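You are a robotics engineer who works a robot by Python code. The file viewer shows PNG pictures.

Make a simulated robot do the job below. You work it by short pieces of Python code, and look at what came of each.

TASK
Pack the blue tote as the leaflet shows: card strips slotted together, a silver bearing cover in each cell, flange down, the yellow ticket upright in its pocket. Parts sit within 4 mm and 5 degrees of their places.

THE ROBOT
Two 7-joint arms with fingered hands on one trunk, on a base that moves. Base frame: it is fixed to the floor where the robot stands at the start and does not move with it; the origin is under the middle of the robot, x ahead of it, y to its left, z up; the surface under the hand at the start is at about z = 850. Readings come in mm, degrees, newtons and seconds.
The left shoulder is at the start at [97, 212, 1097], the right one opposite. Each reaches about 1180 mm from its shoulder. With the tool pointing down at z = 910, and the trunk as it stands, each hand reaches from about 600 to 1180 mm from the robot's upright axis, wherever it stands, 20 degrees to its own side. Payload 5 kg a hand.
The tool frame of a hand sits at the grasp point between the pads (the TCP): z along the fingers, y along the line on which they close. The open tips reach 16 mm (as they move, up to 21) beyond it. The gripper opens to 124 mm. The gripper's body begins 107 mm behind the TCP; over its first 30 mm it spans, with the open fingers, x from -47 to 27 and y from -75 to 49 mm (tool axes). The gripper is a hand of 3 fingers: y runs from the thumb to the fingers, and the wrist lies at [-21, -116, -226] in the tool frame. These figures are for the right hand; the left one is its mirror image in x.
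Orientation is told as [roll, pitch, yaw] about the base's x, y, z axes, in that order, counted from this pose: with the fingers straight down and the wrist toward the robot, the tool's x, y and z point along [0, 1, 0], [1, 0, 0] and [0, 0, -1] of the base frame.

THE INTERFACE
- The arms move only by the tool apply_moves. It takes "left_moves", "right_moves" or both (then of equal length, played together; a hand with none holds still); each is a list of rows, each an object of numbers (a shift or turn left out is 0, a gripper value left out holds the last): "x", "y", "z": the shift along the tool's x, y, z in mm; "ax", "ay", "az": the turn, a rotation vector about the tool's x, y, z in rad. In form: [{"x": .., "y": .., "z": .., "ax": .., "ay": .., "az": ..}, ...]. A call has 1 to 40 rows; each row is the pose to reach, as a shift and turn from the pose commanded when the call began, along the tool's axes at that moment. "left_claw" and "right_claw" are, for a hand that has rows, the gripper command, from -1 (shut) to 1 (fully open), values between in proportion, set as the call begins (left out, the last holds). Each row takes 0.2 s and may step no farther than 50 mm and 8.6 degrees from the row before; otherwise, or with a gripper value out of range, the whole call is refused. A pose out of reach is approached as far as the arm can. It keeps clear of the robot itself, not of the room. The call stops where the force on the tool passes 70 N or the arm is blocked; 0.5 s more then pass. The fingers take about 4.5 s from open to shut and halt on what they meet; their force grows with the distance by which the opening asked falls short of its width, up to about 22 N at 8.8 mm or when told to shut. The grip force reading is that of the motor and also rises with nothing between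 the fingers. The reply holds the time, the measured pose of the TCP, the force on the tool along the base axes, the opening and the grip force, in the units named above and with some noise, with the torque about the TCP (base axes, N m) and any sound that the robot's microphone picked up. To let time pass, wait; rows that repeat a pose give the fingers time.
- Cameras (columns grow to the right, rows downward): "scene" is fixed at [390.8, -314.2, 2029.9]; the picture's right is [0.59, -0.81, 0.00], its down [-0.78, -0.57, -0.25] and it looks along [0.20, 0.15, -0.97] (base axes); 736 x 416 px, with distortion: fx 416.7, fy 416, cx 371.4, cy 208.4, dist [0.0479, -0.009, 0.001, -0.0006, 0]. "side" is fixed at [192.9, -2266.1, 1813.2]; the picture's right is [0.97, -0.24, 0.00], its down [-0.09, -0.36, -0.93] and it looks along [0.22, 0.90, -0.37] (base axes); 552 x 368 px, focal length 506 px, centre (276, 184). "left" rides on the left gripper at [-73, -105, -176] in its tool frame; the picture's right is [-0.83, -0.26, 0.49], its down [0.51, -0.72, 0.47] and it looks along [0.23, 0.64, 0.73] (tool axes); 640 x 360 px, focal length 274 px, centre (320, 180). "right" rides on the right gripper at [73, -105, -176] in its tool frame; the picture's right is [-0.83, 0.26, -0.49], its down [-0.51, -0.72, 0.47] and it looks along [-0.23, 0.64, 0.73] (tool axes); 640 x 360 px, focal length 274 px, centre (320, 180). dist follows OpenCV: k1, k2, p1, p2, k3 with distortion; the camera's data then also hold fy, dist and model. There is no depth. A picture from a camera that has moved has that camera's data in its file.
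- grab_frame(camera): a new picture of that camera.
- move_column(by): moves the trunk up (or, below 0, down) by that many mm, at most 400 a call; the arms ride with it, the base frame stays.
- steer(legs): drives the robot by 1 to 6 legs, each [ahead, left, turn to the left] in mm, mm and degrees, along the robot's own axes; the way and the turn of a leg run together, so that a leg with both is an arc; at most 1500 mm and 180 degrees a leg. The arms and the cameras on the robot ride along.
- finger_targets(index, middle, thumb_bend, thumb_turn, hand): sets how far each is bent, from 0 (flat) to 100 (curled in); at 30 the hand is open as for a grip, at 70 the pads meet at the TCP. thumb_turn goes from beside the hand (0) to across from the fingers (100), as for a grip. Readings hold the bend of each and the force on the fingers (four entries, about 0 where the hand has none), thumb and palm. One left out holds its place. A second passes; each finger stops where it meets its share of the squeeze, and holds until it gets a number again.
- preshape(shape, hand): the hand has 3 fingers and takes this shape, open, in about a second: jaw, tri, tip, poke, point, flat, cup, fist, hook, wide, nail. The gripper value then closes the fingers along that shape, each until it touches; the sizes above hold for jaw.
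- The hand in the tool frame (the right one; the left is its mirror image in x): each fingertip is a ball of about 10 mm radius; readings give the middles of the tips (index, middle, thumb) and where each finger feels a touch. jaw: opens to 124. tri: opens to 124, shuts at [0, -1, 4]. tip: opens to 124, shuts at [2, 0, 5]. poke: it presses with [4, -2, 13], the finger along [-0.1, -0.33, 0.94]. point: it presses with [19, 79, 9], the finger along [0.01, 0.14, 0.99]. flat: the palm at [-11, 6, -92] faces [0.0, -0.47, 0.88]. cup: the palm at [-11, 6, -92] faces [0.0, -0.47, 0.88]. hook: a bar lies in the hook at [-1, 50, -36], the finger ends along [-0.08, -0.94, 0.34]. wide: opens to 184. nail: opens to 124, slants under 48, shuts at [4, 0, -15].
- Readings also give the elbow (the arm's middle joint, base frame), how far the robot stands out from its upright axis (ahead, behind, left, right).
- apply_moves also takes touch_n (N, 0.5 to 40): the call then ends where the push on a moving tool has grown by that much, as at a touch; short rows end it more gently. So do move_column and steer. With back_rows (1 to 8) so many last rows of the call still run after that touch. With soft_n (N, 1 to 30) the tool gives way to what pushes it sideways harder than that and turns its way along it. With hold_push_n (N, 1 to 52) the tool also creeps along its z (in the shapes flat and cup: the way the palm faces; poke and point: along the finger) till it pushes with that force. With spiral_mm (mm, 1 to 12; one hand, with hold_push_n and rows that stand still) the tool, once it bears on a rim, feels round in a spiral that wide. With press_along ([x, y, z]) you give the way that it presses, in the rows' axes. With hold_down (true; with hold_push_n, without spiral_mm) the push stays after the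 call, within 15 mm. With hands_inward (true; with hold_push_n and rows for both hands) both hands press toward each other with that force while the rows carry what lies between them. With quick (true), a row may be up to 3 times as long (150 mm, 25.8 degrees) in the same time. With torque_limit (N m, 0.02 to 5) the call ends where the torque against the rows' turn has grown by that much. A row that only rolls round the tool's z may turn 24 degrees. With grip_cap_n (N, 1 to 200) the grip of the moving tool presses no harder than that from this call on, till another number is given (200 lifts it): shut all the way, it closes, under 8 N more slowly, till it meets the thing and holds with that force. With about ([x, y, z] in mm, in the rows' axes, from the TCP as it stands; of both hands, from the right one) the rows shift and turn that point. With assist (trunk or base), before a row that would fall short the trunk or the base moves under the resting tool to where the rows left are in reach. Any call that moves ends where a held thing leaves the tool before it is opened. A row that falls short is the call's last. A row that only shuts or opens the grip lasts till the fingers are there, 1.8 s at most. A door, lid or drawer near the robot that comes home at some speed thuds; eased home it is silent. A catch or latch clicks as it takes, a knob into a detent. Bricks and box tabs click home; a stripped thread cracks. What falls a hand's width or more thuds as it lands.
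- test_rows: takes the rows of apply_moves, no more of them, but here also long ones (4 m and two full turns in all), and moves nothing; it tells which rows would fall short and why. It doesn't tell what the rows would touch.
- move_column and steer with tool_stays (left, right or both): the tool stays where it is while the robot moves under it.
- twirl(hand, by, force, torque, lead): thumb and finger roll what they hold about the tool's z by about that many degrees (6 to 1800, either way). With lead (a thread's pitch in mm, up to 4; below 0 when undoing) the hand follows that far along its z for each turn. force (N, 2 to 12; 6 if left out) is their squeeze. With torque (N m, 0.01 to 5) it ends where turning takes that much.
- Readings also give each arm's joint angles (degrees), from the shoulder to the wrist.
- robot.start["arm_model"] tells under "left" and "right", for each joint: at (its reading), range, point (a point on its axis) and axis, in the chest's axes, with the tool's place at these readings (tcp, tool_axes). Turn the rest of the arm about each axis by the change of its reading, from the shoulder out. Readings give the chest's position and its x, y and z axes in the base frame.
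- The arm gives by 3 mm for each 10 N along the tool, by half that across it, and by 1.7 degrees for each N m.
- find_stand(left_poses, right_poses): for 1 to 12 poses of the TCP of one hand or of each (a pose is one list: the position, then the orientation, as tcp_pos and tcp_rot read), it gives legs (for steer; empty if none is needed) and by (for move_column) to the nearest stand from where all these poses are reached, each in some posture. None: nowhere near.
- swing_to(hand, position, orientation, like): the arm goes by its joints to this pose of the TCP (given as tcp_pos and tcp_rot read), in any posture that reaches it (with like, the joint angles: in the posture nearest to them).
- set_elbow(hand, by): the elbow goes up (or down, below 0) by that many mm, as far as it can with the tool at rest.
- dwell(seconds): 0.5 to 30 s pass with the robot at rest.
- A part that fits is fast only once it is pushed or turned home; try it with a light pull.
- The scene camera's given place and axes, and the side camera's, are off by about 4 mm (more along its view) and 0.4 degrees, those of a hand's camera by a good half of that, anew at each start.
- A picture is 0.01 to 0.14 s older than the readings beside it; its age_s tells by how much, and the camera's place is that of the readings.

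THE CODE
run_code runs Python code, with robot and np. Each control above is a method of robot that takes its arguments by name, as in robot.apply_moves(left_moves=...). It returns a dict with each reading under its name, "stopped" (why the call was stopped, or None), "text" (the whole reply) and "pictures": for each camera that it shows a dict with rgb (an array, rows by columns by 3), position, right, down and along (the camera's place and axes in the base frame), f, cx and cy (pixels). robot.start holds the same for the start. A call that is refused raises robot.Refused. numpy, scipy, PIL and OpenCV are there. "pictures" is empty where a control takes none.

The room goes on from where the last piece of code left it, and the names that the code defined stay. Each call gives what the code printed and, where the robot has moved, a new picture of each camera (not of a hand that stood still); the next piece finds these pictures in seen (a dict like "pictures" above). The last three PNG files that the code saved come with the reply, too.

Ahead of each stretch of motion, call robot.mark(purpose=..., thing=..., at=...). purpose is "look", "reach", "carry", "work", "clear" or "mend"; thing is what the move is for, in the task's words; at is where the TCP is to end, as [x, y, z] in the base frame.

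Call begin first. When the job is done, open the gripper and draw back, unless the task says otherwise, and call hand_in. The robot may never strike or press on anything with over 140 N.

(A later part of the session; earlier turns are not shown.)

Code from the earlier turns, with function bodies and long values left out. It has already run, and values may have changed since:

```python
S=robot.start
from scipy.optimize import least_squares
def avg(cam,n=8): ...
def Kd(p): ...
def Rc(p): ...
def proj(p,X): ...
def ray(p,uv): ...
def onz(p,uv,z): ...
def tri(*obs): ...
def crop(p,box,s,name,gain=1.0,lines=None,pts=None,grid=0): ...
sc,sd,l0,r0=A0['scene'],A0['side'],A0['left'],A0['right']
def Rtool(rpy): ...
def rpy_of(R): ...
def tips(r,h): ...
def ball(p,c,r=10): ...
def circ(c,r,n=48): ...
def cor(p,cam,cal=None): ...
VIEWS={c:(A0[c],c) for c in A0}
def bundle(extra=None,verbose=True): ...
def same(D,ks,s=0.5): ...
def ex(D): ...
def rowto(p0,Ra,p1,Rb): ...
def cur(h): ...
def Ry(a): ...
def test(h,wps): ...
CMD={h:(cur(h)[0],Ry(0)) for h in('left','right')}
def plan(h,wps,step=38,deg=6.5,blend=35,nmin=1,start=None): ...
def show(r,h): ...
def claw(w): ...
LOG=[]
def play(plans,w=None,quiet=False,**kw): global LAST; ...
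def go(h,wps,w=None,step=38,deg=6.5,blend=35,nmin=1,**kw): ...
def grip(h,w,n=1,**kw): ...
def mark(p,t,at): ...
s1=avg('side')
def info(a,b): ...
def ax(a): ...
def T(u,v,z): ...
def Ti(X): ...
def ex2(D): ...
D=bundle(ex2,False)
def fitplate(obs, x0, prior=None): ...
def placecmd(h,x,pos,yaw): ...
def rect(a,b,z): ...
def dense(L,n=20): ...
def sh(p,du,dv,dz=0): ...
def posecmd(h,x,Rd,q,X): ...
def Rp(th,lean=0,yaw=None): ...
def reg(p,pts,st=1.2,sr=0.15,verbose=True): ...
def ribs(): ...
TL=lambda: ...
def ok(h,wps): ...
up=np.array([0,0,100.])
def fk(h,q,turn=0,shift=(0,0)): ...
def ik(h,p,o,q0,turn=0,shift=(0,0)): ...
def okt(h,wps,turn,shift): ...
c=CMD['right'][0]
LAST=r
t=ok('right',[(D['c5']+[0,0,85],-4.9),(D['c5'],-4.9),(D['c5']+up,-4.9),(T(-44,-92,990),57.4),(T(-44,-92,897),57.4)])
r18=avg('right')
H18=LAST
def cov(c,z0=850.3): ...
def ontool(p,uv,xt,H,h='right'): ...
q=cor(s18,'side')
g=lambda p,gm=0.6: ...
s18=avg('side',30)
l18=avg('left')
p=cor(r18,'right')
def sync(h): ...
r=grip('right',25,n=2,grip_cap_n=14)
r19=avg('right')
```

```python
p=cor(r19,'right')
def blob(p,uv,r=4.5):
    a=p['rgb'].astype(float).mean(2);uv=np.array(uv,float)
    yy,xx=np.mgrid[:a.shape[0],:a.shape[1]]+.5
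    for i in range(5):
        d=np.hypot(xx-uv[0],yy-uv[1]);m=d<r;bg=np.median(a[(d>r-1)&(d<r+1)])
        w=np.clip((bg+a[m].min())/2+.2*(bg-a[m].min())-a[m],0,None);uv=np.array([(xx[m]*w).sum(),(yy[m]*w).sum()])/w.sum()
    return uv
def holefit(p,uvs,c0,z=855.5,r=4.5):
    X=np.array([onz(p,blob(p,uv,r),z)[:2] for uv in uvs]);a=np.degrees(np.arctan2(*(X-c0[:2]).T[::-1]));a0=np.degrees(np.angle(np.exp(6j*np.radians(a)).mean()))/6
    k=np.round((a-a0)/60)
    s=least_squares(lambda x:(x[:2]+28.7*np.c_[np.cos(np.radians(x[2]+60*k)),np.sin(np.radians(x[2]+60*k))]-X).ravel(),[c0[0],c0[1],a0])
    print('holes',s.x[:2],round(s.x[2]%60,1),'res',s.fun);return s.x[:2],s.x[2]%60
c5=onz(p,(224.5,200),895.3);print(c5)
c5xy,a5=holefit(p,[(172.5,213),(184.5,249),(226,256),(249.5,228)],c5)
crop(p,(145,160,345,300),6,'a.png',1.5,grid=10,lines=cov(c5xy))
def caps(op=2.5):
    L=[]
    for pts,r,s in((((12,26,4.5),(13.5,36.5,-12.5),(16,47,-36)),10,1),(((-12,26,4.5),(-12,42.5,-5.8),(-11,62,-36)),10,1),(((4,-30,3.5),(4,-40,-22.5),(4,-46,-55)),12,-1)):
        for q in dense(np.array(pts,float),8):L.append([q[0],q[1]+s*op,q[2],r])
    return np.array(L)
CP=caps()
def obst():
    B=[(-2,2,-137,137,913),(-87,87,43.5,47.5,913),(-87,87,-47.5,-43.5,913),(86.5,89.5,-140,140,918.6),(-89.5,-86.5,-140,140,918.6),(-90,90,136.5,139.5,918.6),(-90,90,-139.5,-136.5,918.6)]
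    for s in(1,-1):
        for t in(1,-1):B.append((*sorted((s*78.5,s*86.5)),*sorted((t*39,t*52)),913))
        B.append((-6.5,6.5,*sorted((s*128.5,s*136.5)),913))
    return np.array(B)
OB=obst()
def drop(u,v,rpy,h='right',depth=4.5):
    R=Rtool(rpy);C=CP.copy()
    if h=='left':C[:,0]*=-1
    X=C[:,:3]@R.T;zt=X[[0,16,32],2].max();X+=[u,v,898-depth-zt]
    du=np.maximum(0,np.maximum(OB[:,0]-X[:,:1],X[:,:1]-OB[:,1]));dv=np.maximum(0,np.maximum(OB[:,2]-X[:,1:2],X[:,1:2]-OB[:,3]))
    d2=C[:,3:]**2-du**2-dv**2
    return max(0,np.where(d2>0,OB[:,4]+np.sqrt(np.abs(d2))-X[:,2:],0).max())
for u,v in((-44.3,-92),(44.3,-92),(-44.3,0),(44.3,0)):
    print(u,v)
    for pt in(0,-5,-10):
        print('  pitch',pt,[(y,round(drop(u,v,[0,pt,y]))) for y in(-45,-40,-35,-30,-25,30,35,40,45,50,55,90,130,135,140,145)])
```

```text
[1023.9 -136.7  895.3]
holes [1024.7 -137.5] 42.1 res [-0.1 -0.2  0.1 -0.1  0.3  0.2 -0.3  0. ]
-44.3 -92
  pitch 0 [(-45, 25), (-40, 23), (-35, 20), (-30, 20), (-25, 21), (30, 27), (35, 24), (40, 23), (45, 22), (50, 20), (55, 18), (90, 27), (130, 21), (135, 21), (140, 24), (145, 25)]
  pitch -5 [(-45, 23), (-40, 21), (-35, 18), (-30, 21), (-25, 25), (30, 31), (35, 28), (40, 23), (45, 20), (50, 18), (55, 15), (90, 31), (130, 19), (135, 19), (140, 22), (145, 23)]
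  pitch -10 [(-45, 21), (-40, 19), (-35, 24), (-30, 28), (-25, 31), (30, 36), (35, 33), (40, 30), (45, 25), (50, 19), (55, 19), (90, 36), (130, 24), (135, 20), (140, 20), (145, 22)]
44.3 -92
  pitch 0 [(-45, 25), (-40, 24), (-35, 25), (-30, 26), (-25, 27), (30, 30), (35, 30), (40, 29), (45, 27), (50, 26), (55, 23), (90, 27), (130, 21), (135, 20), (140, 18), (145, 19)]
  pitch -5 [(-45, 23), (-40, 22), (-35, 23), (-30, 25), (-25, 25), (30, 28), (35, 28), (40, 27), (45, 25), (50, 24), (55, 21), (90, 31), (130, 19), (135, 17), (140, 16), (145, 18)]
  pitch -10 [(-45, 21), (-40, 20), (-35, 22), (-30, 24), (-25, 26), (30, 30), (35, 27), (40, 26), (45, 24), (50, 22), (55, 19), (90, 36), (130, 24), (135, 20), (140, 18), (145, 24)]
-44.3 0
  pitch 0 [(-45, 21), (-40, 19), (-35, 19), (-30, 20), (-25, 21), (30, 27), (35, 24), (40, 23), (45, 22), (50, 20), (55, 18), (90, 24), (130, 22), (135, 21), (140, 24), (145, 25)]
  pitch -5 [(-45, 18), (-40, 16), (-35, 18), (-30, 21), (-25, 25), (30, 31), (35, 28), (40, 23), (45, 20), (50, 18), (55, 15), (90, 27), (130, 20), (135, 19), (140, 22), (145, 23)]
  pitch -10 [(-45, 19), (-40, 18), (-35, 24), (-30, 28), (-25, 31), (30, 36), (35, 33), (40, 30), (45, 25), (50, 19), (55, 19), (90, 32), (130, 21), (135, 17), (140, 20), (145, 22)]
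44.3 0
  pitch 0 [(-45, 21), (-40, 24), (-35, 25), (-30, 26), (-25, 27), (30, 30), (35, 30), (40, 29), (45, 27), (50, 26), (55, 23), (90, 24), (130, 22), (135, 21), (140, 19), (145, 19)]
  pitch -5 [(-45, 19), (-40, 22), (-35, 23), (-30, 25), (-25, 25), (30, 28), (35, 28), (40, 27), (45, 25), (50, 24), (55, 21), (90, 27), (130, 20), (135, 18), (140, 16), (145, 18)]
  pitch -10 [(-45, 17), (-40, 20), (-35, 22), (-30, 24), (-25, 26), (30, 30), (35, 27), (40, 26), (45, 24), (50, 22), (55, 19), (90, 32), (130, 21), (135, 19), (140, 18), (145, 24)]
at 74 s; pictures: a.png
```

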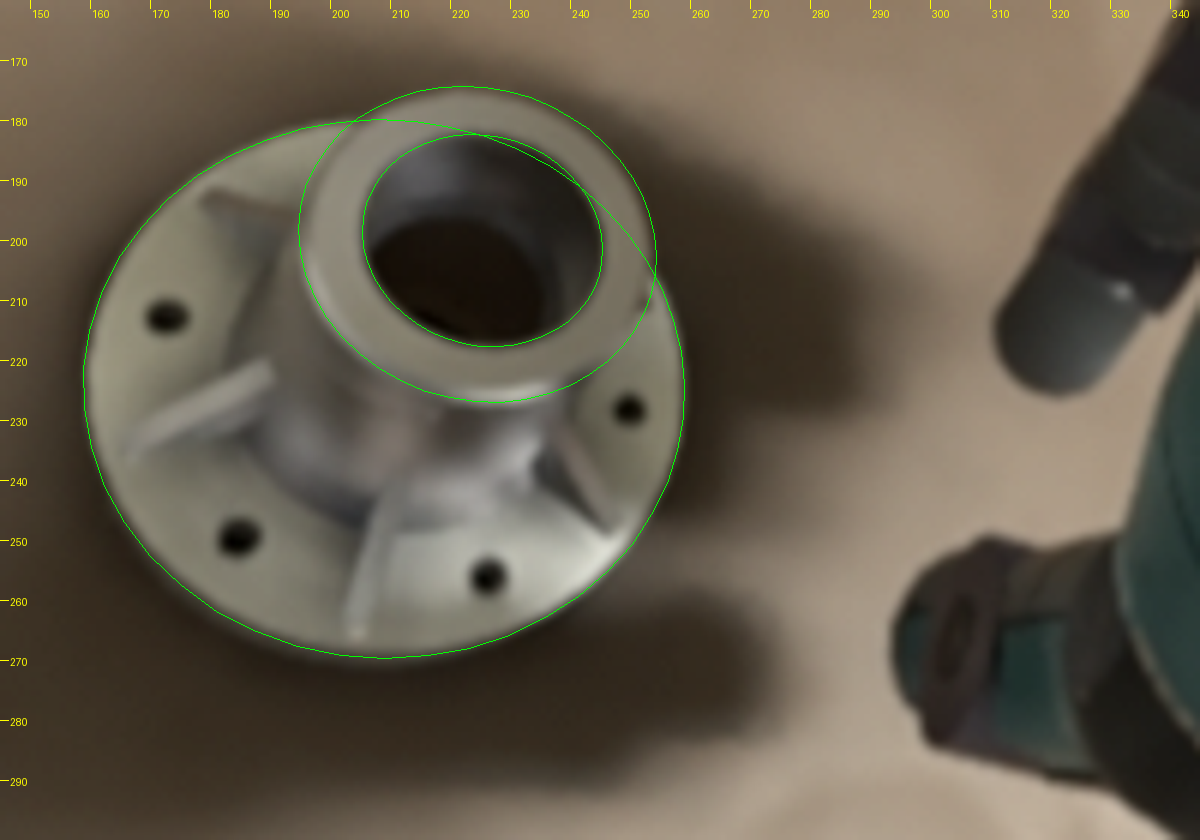

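```python
q=cor(s1,'side');H=LOG[0]
for nm,uv,xt in(('midtip',(342.7,216.2),-15),('midDIP',(347.5,214.1),-25),('midPIP',(352.2,206),-25),('idxtip',(339,214.2),8),('thtip',(329.3,217.2),0),('thIP',(329.7,213),-12)):
    print(nm,ontool(q,uv,xt,H))
q=cor(sd,'side')
for nm,uv,xt in(('midtip',(269,180),-16),('midDIP',(271.6,176.2),-26),('midPIP',(271.2,167.8),-26),('thtip',(232.5,181),0),('thIP',(235.4,175.7),-12)):
    print('open',nm,ontool(q,uv,xt,S))
for nm,uv,xt in(('idxtip',(279.8,130.5),-9),('idxDIP',(279,127.3),-19),('idxPIP',(277,122),-21)):
    print('open L',nm,ontool(q,uv,xt,S,'left'))
crop(g(s1),(318,185,360,225),24,'a.png',1.4,grid=5)
```

```text
midtip [-15.   25.2   4.1]
midDIP [-25.   40.5  -5.9]
midPIP [-25.   60.7 -36.6]
idxtip [ 8.  22.8  4.6]
thtip [  0.  -27.2   3.5]
thIP [-12.  -33.8 -21. ]
open midtip [-16.   72.2   4.2]
open midDIP [-26.   80.7 -14.9]
open midPIP [-26.   79.4 -50.4]
open thtip [  0.  -72.    0.2]
open thIP [-12.  -61.5 -25.6]
open L idxtip [-9.  72.6  2.7]
open L idxDIP [-19.   66.1 -16.8]
open L idxPIP [-21.   55.6 -44.7]
at 74 s; pictures: a.png
```

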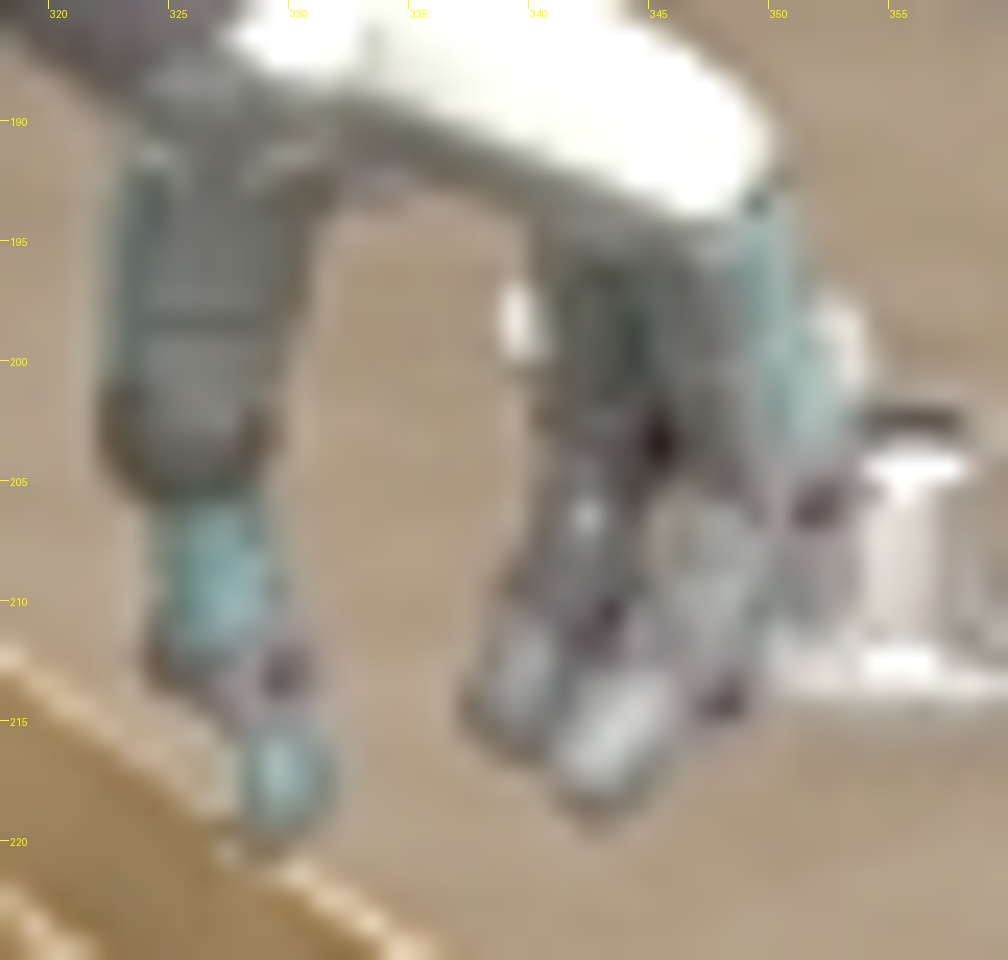

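```python
def caps(op=1.0):
    L=[]
    for pts,r,s in((((12,25,4.5),(13,35.5,-12.5),(15,43,-40)),9.7,1),(((-12,25,4.5),(-11.5,40.3,-5.5),(-10.5,60.5,-36.2)),9.7,1),(((3,-29,3.5),(3,-36.5,-21.5),(3,-43,-55)),12,-1)):
        for q in dense(np.array(pts,float),8):L.append([q[0],q[1]+s*op,q[2],r])
    return np.array(L)
CP=caps()
for u,v in((-44.3,-92),(44.3,-92),(-44.3,0),(44.3,0)):
    for y0 in(-32.6,57.4,147.4):
        res=sorted((round(drop(u,v,[ro,pt,y0+dy]),1),ro,pt,y0+dy) for ro in range(-16,17,4) for pt in range(-12,5,2) for dy in range(-30,31,3))
        print(u,v,y0,res[:2],[r_ for r_ in res if r_[1]==0][:2],[r_ for r_ in res if r_[1]==0 and r_[2]==-4][:1])
```

```text
-44.3 -92 -32.6 [(np.float64(10.9), 0, -10, -38.6), (np.float64(11.1), -4, -10, -38.6)] [(np.float64(10.9), 0, -10, -38.6), (np.float64(11.4), 0, -8, -38.6)] [(np.float64(12.1), 0, -4, -35.6)]
-44.3 -92 57.4 [(np.float64(6.7), -4, -10, 54.4), (np.float64(7.3), 0, -6, 57.4)] [(np.float64(7.3), 0, -6, 57.4), (np.float64(8.3), 0, -10, 54.4)] [(np.float64(8.5), 0, -4, 57.4)]
-44.3 -92 147.4 [(np.float64(10.7), 0, -12, 135.4), (np.float64(11.1), 0, -12, 138.4)] [(np.float64(10.7), 0, -12, 135.4), (np.float64(11.1), 0, -12, 138.4)] [(np.float64(14.4), 0, -4, 135.4)]
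44.3 -92 -32.6 [(np.float64(11.6), 0, -12, -41.6), (np.float64(12.4), 0, -12, -38.6)] [(np.float64(11.6), 0, -12, -41.6), (np.float64(12.4), 0, -12, -38.6)] [(np.float64(17.0), 0, -4, -38.6)]
44.3 -92 57.4 [(np.float64(8.4), 0, -8, 57.4), (np.float64(9.0), -4, -8, 57.4)] [(np.float64(8.4), 0, -8, 57.4), (np.float64(9.0), 0, -6, 60.4)] [(np.float64(9.2), 0, -4, 60.4)]
44.3 -92 147.4 [(np.float64(8.8), 0, -10, 138.4), (np.float64(9.3), 0, -8, 141.4)] [(np.float64(8.8), 0, -10, 138.4), (np.float64(9.3), 0, -8, 141.4)] [(np.float64(11.2), 0, -4, 141.4)]
-44.3 0 -32.6 [(np.float64(9.5), 0, -8, -38.6), (np.float64(10.8), -4, -10, -41.6)] [(np.float64(9.5), 0, -8, -38.6), (np.float64(10.9), 0, -10, -38.6)] [(np.float64(12.0), 0, -4, -38.6)]
-44.3 0 57.4 [(np.float64(8.4), 0, -8, 57.4), (np.float64(8.5), 4, -6, 57.4)] [(np.float64(8.4), 0, -8, 57.4), (np.float64(8.9), 0, -8, 54.4)] [(np.float64(10.6), 0, -4, 57.4)]
-44.3 0 147.4 [(np.float64(10.5), 0, -12, 138.4), (np.float64(12.2), -4, -12, 135.4)] [(np.float64(10.5), 0, -12, 138.4), (np.float64(12.3), 0, -10, 138.4)] [(np.float64(15.5), 0, -4, 135.4)]
44.3 0 -32.6 [(np.float64(10.5), 0, -12, -41.6), (np.float64(12.2), -4, -12, -44.6)] [(np.float64(10.5), 0, -12, -41.6), (np.float64(12.3), 0, -10, -41.6)] [(np.float64(15.5), 0, -4, -44.6)]
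44.3 0 57.4 [(np.float64(8.0), -4, -12, 54.4), (np.float64(8.4), 0, -8, 57.4)] [(np.float64(8.4), 0, -8, 57.4), (np.float64(9.6), 0, -8, 60.4)] [(np.float64(11.3), 0, -4, 60.4)]
44.3 0 147.4 [(np.float64(9.5), 0, -8, 141.4), (np.float64(10.8), -4, -10, 138.4)] [(np.float64(9.5), 0, -8, 141.4), (np.float64(10.9), 0, -10, 141.4)] [(np.float64(12.0), 0, -4, 141.4)]
at 74 s; pictures: none, as the robot has not moved
```

```python
def caps(s,op=1.0):
    L=[];f=s/47
    def rot(d,a):a=np.radians(a);return np.array([d[0],d[1]*np.cos(a)+d[2]*np.sin(a),-d[1]*np.sin(a)+d[2]*np.cos(a)])
    mi=np.array([-12,25,4.5]);ix=np.array([12,25,4.5]);th=np.array([3,-29,3.5])
    F=(([ix,ix+rot((1,11.3,-16),s*.7),ix+rot((3,19,-44),s*.7)],9.7,1),([mi,mi+rot((.5,15.8,-10.5),33*f),mi+rot((1.5,35.5,-40.7),33.5*f)],9.7,1),([th,th+rot((0,-7.5,-25),s*.8),th+rot((0,-14,-58),s*.6)],12,-1))
    for pts,r,sg in F:
        for q in dense(np.array(pts,float),8):L.append([q[0],q[1]+sg*op,q[2],r])
    return np.array(L)
for s in(0,5,10,14,18,22):
    CP=caps(s)
    print(s,[min((round(float(drop(u,v,[0,0,y])),1),y) for y in range(45,70)) for u,v in((-44.3,-92),(44.3,-92),(-44.3,0),(44.3,0))])
for r_ in LOG:
    if r_['right_shape']=='jaw':print(r_['right_bend'],[t[1] for t in r_['right_fingertips']],end=' | ')
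print(ok('right',[((1010,-132,894),-3),((1010,-132,995),-3),(T(-44,-92,995),57)]))
```

```text
0 [(12.7, 56), (13.3, 59), (14.1, 55), (14.9, 59)]
5 [(11.0, 56), (11.7, 59), (12.5, 55), (13.3, 58)]
10 [(8.5, 55), (9.6, 58), (10.7, 55), (11.3, 57)]
14 [(6.8, 55), (7.4, 57), (8.8, 54), (9.7, 57)]
18 [(7.3, 54), (9.2, 56), (6.7, 54), (7.4, 56)]
22 [(8.1, 52), (10.0, 54), (8.3, 56), (7.1, 55)]
[61.0, 60.0, 61.0, 100.0] [23.6, 25.6, -26.1] | [63.0, 63.0, 62.0, 100.0] [20.6, 21.4, -21.7] | [71.0, 71.0, 69.0, 100.0] [7.0, 6.6, -11.8] | [71.0, 71.0, 69.0, 100.0] [7.0, 6.0, -11.8] | [71.0, 71.0, 69.0, 100.0] [7.0, 6.0, -11.8] | [71.0, 71.0, 68.0, 100.0] [6.1, 6.1, -11.8] | [71.0, 71.0, 68.0, 100.0] [6.5, 6.1, -11.8] | [71.0, 71.0, 69.0, 100.0] [6.5, 5.8, -11.8] | [71.0, 71.0, 68.0, 100.0] [6.5, 5.8, -11.8] | [63.0, 63.0, 63.0, 100.0] [20.0, 20.8, -21.7] | [63.0, 63.0, 64.0, 100.0] [20.0, 21.2, -21.7] | [63.0, 63.0, 64.0, 100.0] [20.0, 21.2, -21.7] | [70.0, 70.0, 70.0, 100.0] [8.9, 9.7, -8.9] | [70.0, 70.0, 70.0, 100.0] [9.1, 8.6, -7.9] | [70.0, 70.0, 70.0, 100.0] [9.1, 8.6, -7.9] | [70.0, 70.0, 70.0, 100.0] [9.1, 8.6, -7.5] | [65.0, 65.0, 62.0, 100.0] [18.2, 18.2, -20.3] | [65.0, 65.0, 65.0, 100.0] [17.9, 16.8, -19.4] | [65.0, 65.0, 65.0, 100.0] [17.9, 16.8, -19.4] | [70.0, 70.0, 70.0, 100.0] [7.7, 7.8, -9.3] | [70.0, 70.0, 71.0, 100.0] [7.7, 8.4, -9.3] | [70.0, 70.0, 70.0, 100.0] [7.7, 8.4, -9.3] | [70.0, 70.0, 70.0, 100.0] [7.7, 8.4, -9.3] | [65.0, 65.0, 64.0, 100.0] [17.1, 17.9, -18.9] | [65.0, 65.0, 64.0, 100.0] [17.1, 17.9, -18.9] | every row is in reach
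at 74 s; pictures: scene, side
```

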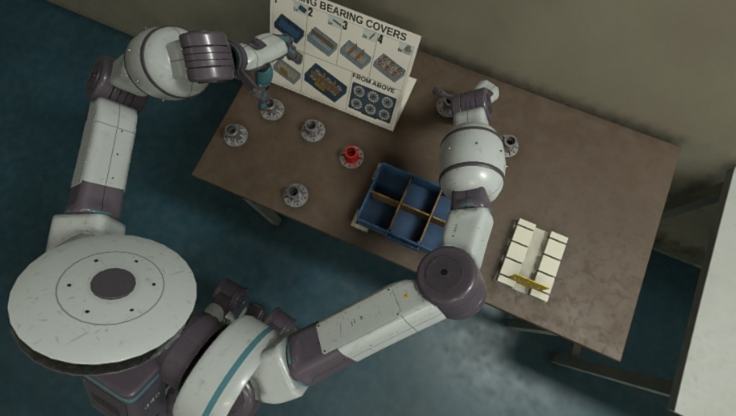

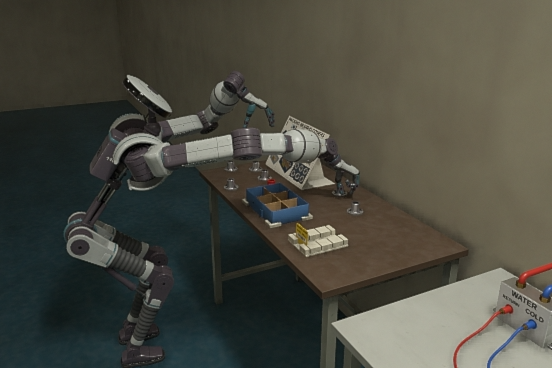

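```python
def hubtcp(h,xy,yaw,z,q=None):
    q=np.array(q if q is not None else [-3.5 if h=='right' else 3.5,15,0],float)
    return np.array([xy[0],xy[1],z])-Ry(yaw)@np.array([q[0],q[1],0])
tg=hubtcp('right',c5xy,-4.8,893.5)
mark('mend','silver bearing cover',tg)
r=robot.preshape(shape='jaw',hand='right');LAST=r;show(r,'right')
sync('right')
r=go('right',[(tg,-4.8)],w=80,step=14,grip_cap_n=20)
r21=avg('right');p=cor(r21,'right');crop(p,(230,150,400,340),6,'a.png',1.5,grid=10,lines=cov(c5xy)+[ball(p,c) for c in tips(LAST,'right')])
```

```text
right t 74.8 stop None pos [1031.5, -212.9, 892.7] rot [0.0, 0.0, -4.8] F [-0.2, -0.7, 0.5] T [-0.01, -0.02, -0.02] w 116.4 gf 0.0 ff [0.0, 0.0, 0.0, 0.1, 0.0, 0.0] tips [[6.6, 65.8, 4.9], [-15.5, 67.6, 5.6], [-0.6, -70.5, 2.6]] J [-32.9, 142.6, 52.3, 69.6, 87.4, -46.0, 48.5] elb [522.9, -402.0, 1221.0] cmd [1032.4 -211.6  894. ]
right t 77.1 stop None pos [1010.3, -132.7, 894.0] rot [0.0, -0.1, -4.8] F [-0.5, -0.3, -1.1] T [-0.01, -0.03, 0.0] w 80.6 gf 0.0 ff [0.0, 0.1, 0.1, 0.0, 0.0, 0.1] tips [[7.7, 49.6, 5.5], [-15.8, 49.2, 4.9], [0.0, -50.1, 3.7]] J [-35.8, 144.4, 60.1, 74.7, 78.3, -52.4, 58.0] elb [536.1, -390.6, 1210.0] cmd [1010.1 -132.8  893.5]
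    right joints allow a turn about the tool's z of [20.0, -70.0]
at 77 s; pictures: scene, right, side, a.png
```

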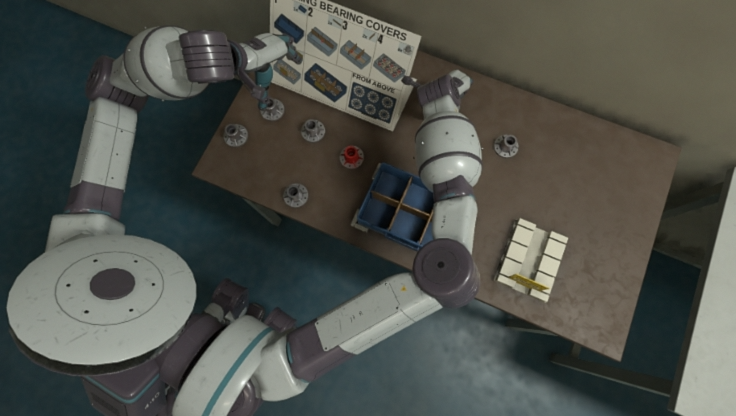

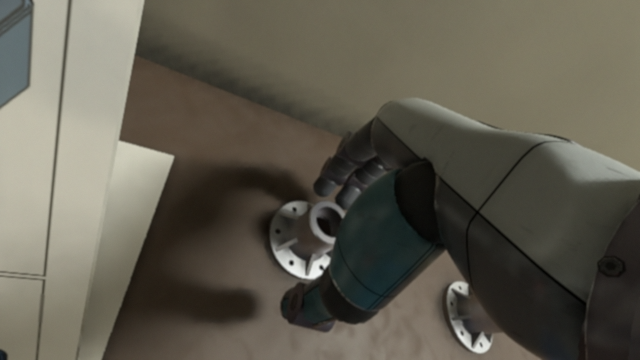

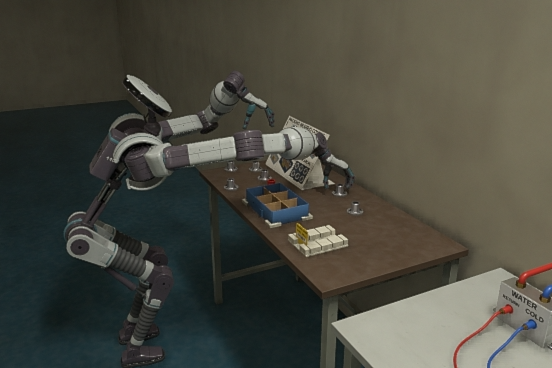

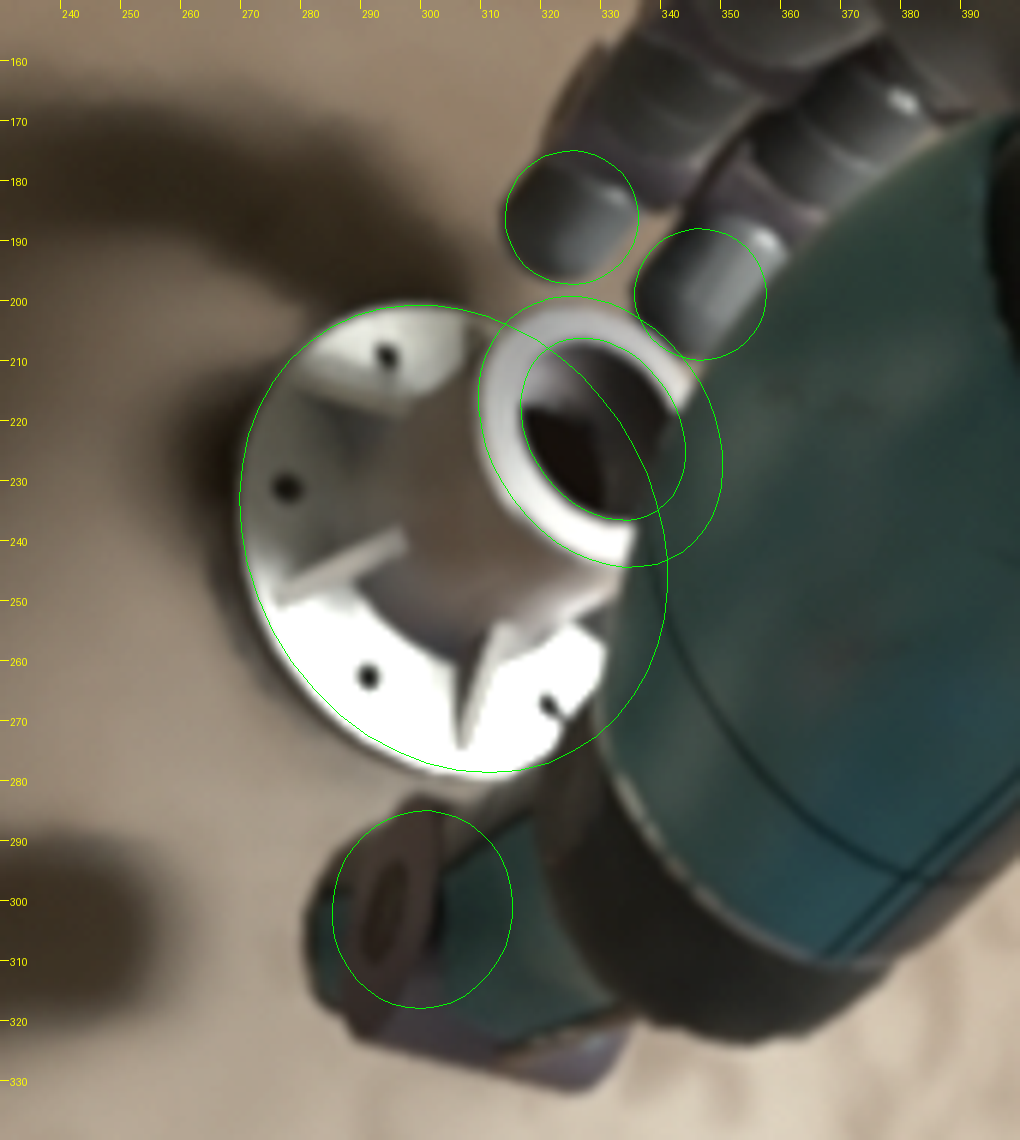

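```python
def ft(h,f,t,**k):
    global LAST
    r=robot.finger_targets(index=f,middle=f,thumb_bend=t,hand=h,**k);LAST=r;LOG.append(r);show(r,h);print('   bend',r[h+'_bend']);return r
r=ft('right',54,71)
r22=avg('right');p=cor(r22,'right');crop(p,(230,150,400,340),6,'a.png',1.5,grid=10,lines=cov(c5xy)+[ball(p,c) for c in tips(LAST,'right')])
s22=avg('side',20);crop(g(s22),(322,160,362,200),22,'b.png',1.4,grid=5)
l22=avg('left');crop(g(l22),(460,0,560,100),9,'c.png',1.3,grid=10)
```

```text
right t 78.4 stop None pos [1010.3, -132.8, 894.5] rot [0.0, -0.1, -4.8] F [-0.4, 0.1, 1.0] T [-0.04, -0.09, 0.02] w 33.1 gf 10.0 ff [2.9, 6.5, 0.1, 0.0, 10.3, 0.0] tips [[8.9, 39.4, 6.0], [-15.8, 38.9, 5.9], [5.1, -8.8, 3.9]] J [-35.8, 144.4, 60.1, 74.7, 78.3, -52.4, 58.0] elb [536.1, -390.6, 1210.0] cmd [1010.1 -132.8  893.5]
    left_mean force [0.11, -0.26, 0.27]
    right_mean force [0.22, 0.11, 0.05]
    right_touch [[5.1, 32.0, 4.1], [-13.1, 32.0, 5.1], [4.2, -1.1, 4.5]]
   bend [51.0, 51.0, 73.0, 100.0]
at 78 s; pictures: scene, right, side, a.png, b.png, c.png
```

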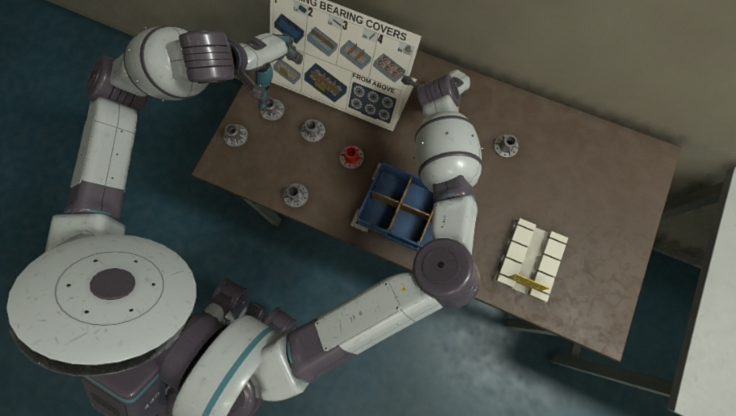

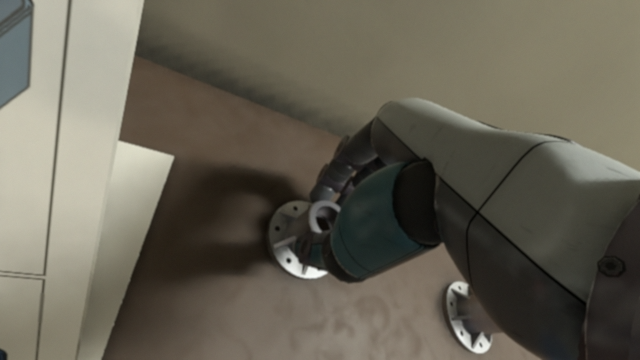

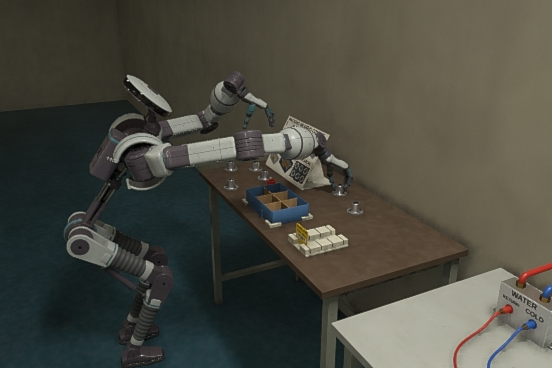

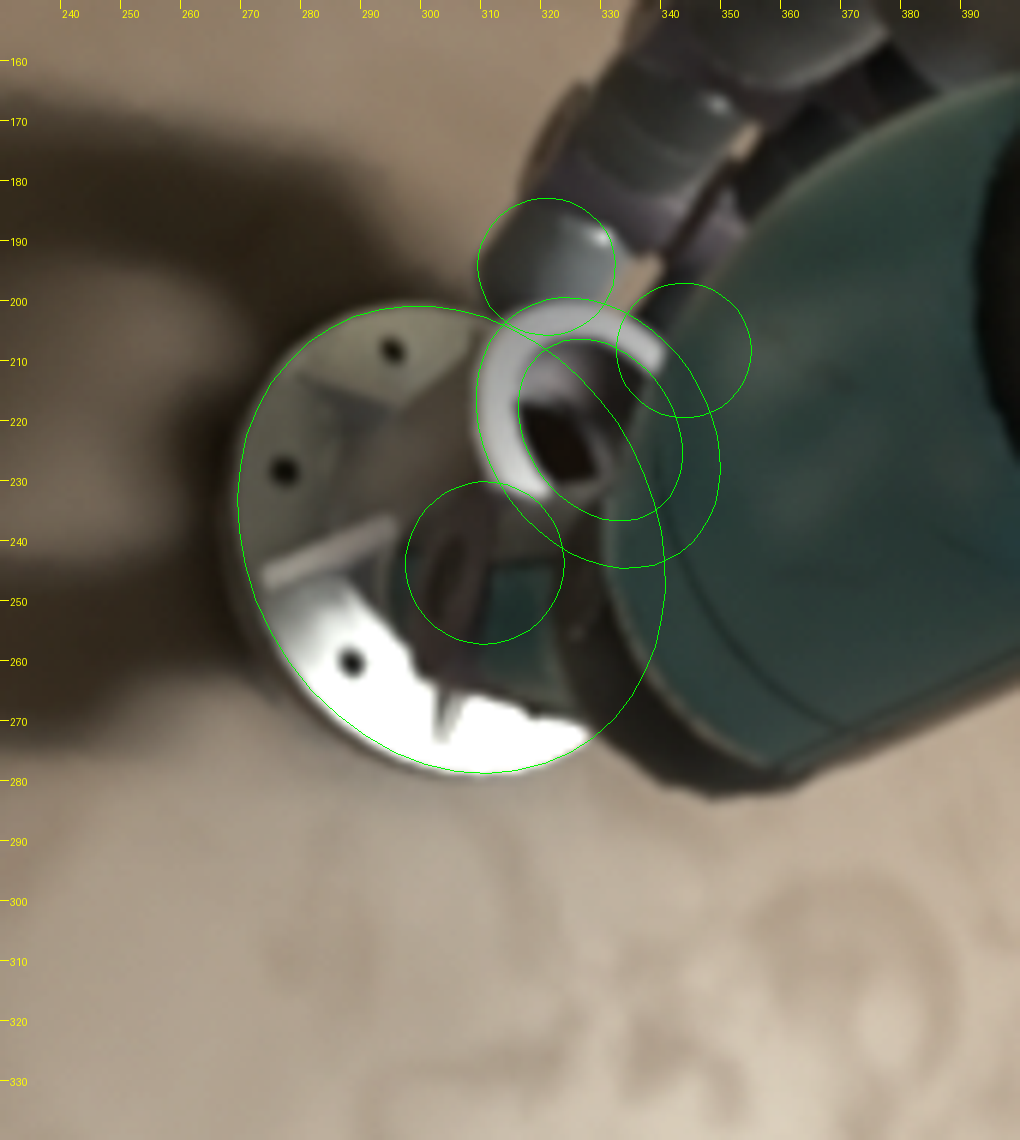

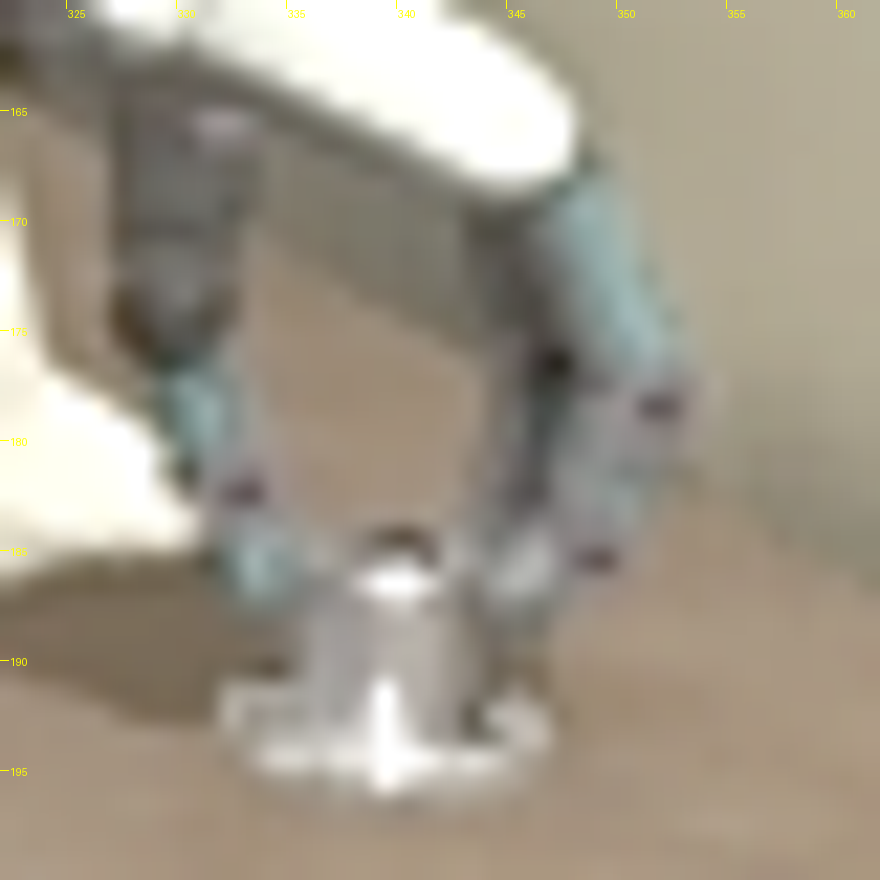

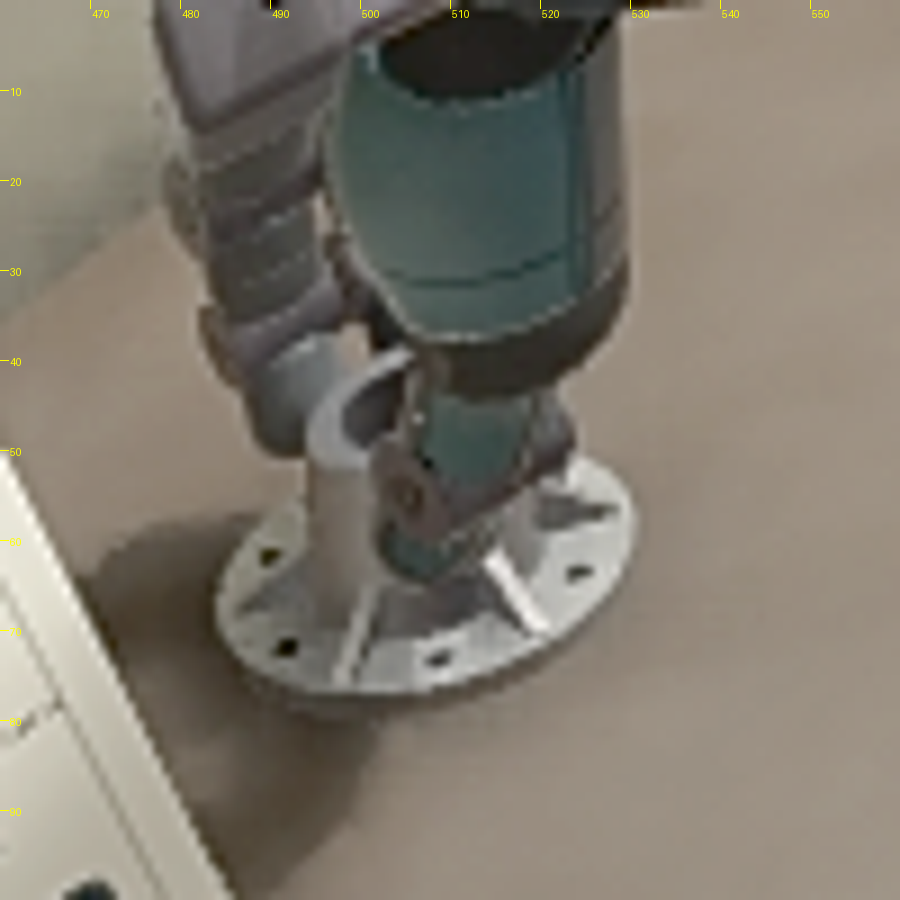

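```python
c=CMD['right'][0]
mark('carry','silver bearing cover',hubtcp('right',T(-44.3,-92,0),56,903))
r=go('right',[(c+[0,0,15],-4.8)],step=6)
r23=avg('right');p=cor(r23,'right')
a=np.concatenate([r22['rgb'][170:300,255:365],r23['rgb'][170:300,255:365]],1);crop(a,(0,0,220,130),6,'a.png',1.4)
```

```text
right t 79.9 stop None pos [1008.7, -132.1, 907.4] rot [0.1, 0.0, -4.8] F [-1.0, 0.3, -0.8] T [0.01, 0.04, 0.0] w 32.6 gf 14.1 ff [5.4, 9.0, 0.1, 0.1, 13.3, 0.1] tips [[8.2, 35.2, 4.4], [-16.2, 37.8, 5.1], [1.7, -11.3, 3.9]] J [-34.9, 144.4, 60.3, 74.7, 79.2, -53.2, 57.2] elb [531.1, -389.3, 1215.8] cmd [1010.1 -132.8  908.5]
    right_touch [[4.3, 29.8, 4.9], [-12.9, 32.3, 4.5], [0.9, -3.0, 4.0]]
    right joints allow a turn about the tool's z of [20.0, -70.0]
at 80 s; pictures: scene, right, side, a.png
```

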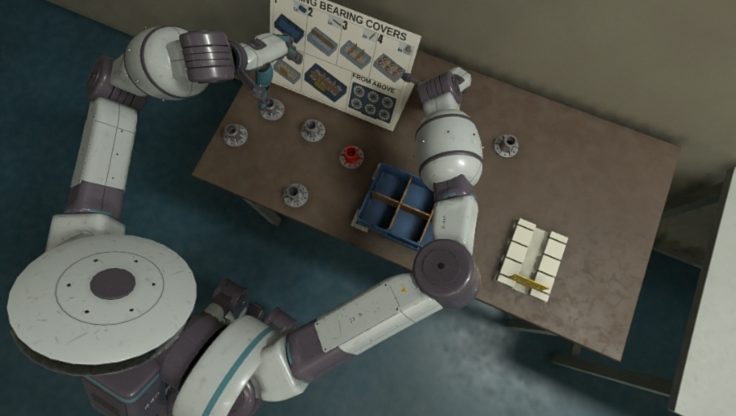

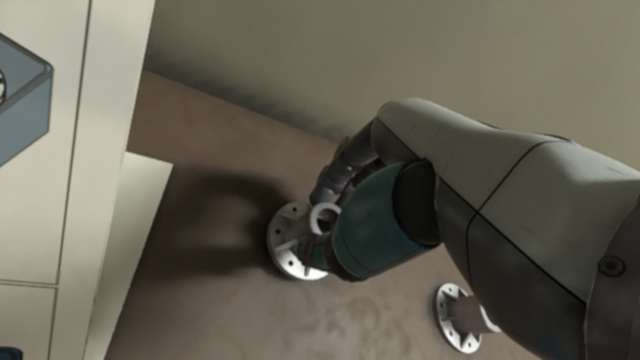

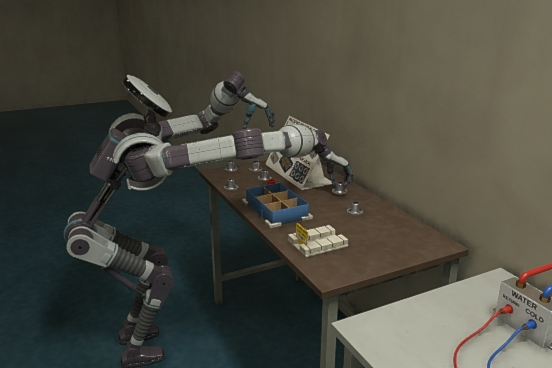

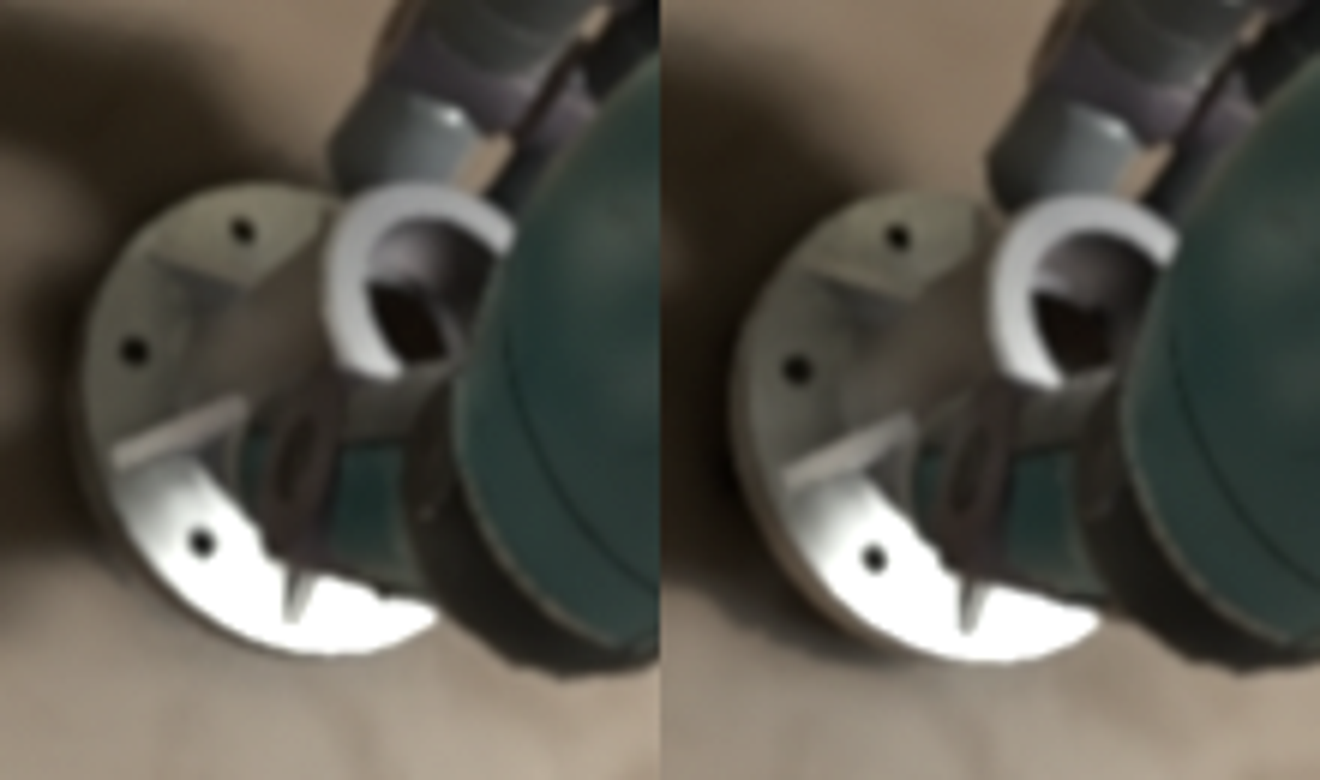

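```python
def inhand(h,pic,q0,a0,dz,ks=None,save='a.png',H=None):
    """flange centre from its bolt holes; dz = TCP height over the flange's top"""
    H=H or LAST;p=cor(pic,h);t=np.array(H[h+'_tcp_pos']);R=Rtool(H[h+'_tcp_rot']);yaw=H[h+'_tcp_rot'][2];z=t[2]-dz
    c=t+R@np.array([q0[0],q0[1],0]);c[2]=z;sg=1 if h=='right' else -1
    an=[a0+60*k for k in range(-7,7) if 25<sg*(a0+60*k)<175]
    uv=proj(p,[c+28.7*ax(yaw+a)[0] for a in an])
    xy,a=holefit(p,uv,c,z,r=5);q=R.T@(np.r_[xy,t[2]]-t)
    if save:crop(p,(230,150,400,340) if h=='right' else (240,150,410,340),5,save,1.5,lines=cov(xy,z-5.2),pts=[np.r_[xy,z]+28.7*ax(a+60*k)[0] for k in range(6)])
    print('in hand',q,round((a-yaw)%60,1));return q,(a-yaw)%60
q5,ah=inhand('right',r23,(-3.5,13),45,894.3-855.5)
yw=float(np.clip((102.38-ah-26)%60+26,54,57));print(yw)
c=CMD['right'][0];cell=T(-44.3,-92,0)
r=go('right',[((c[0],c[1],995),-4.8,(60,70)),(hubtcp('right',cell,yw,995,q5),yw,(45,22)),(hubtcp('right',cell,yw,968,q5),yw)],step=32,deg=6)
r24=avg('right');q5b,ah=inhand('right',r24,q5,ah,38.8)
p=cor(r24,'right');crop(p,(180,130,460,360),5,'b.png',1.5,grid=10,lines=TL())
print(Ti(cur('right')[0]+cur('right')[1]@q5b))
```

```text
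holes [1024.2 -136.9] 41.1 res [-0.3 -0.1  0.   0.1  0.3 -0. ]
in hand [-3.5 15.8 -0. ] 45.9
56.46964384510677
right t 84.4 stop None pos [647.2, -355.8, 967.7] rot [0.1, 0.0, 56.4] F [0.5, 0.6, -1.0] T [-0.01, 0.0, 0.0] w 32.6 gf 14.0 ff [5.5, 9.2, 0.0, 0.1, 13.2, 0.0] tips [[8.2, 35.2, 4.4], [-16.2, 37.8, 5.1], [1.7, -11.3, 3.9]] J [-16.7, 90.7, 64.5, 113.0, 111.8, -67.9, -27.8] elb [209.4, -650.7, 1108.5] cmd [ 647.1 -356.5  968. ]
    right_touch [[5.1, 30.2, 4.7], [-12.9, 31.5, 4.9], [1.2, -2.7, 4.9]]
    right joints allow a turn about the tool's z of [180.0, -150.0]
holes [ 659.2 -343.6] 42.6 res [-0.3 -0.4  0.2  0.   0.1  0.4]
in hand [-3.2 16.8 -0. ] 46.2
[-43.5 -90.5 967.7]
at 84 s; pictures: scene, right, side, a.png, b.png
```

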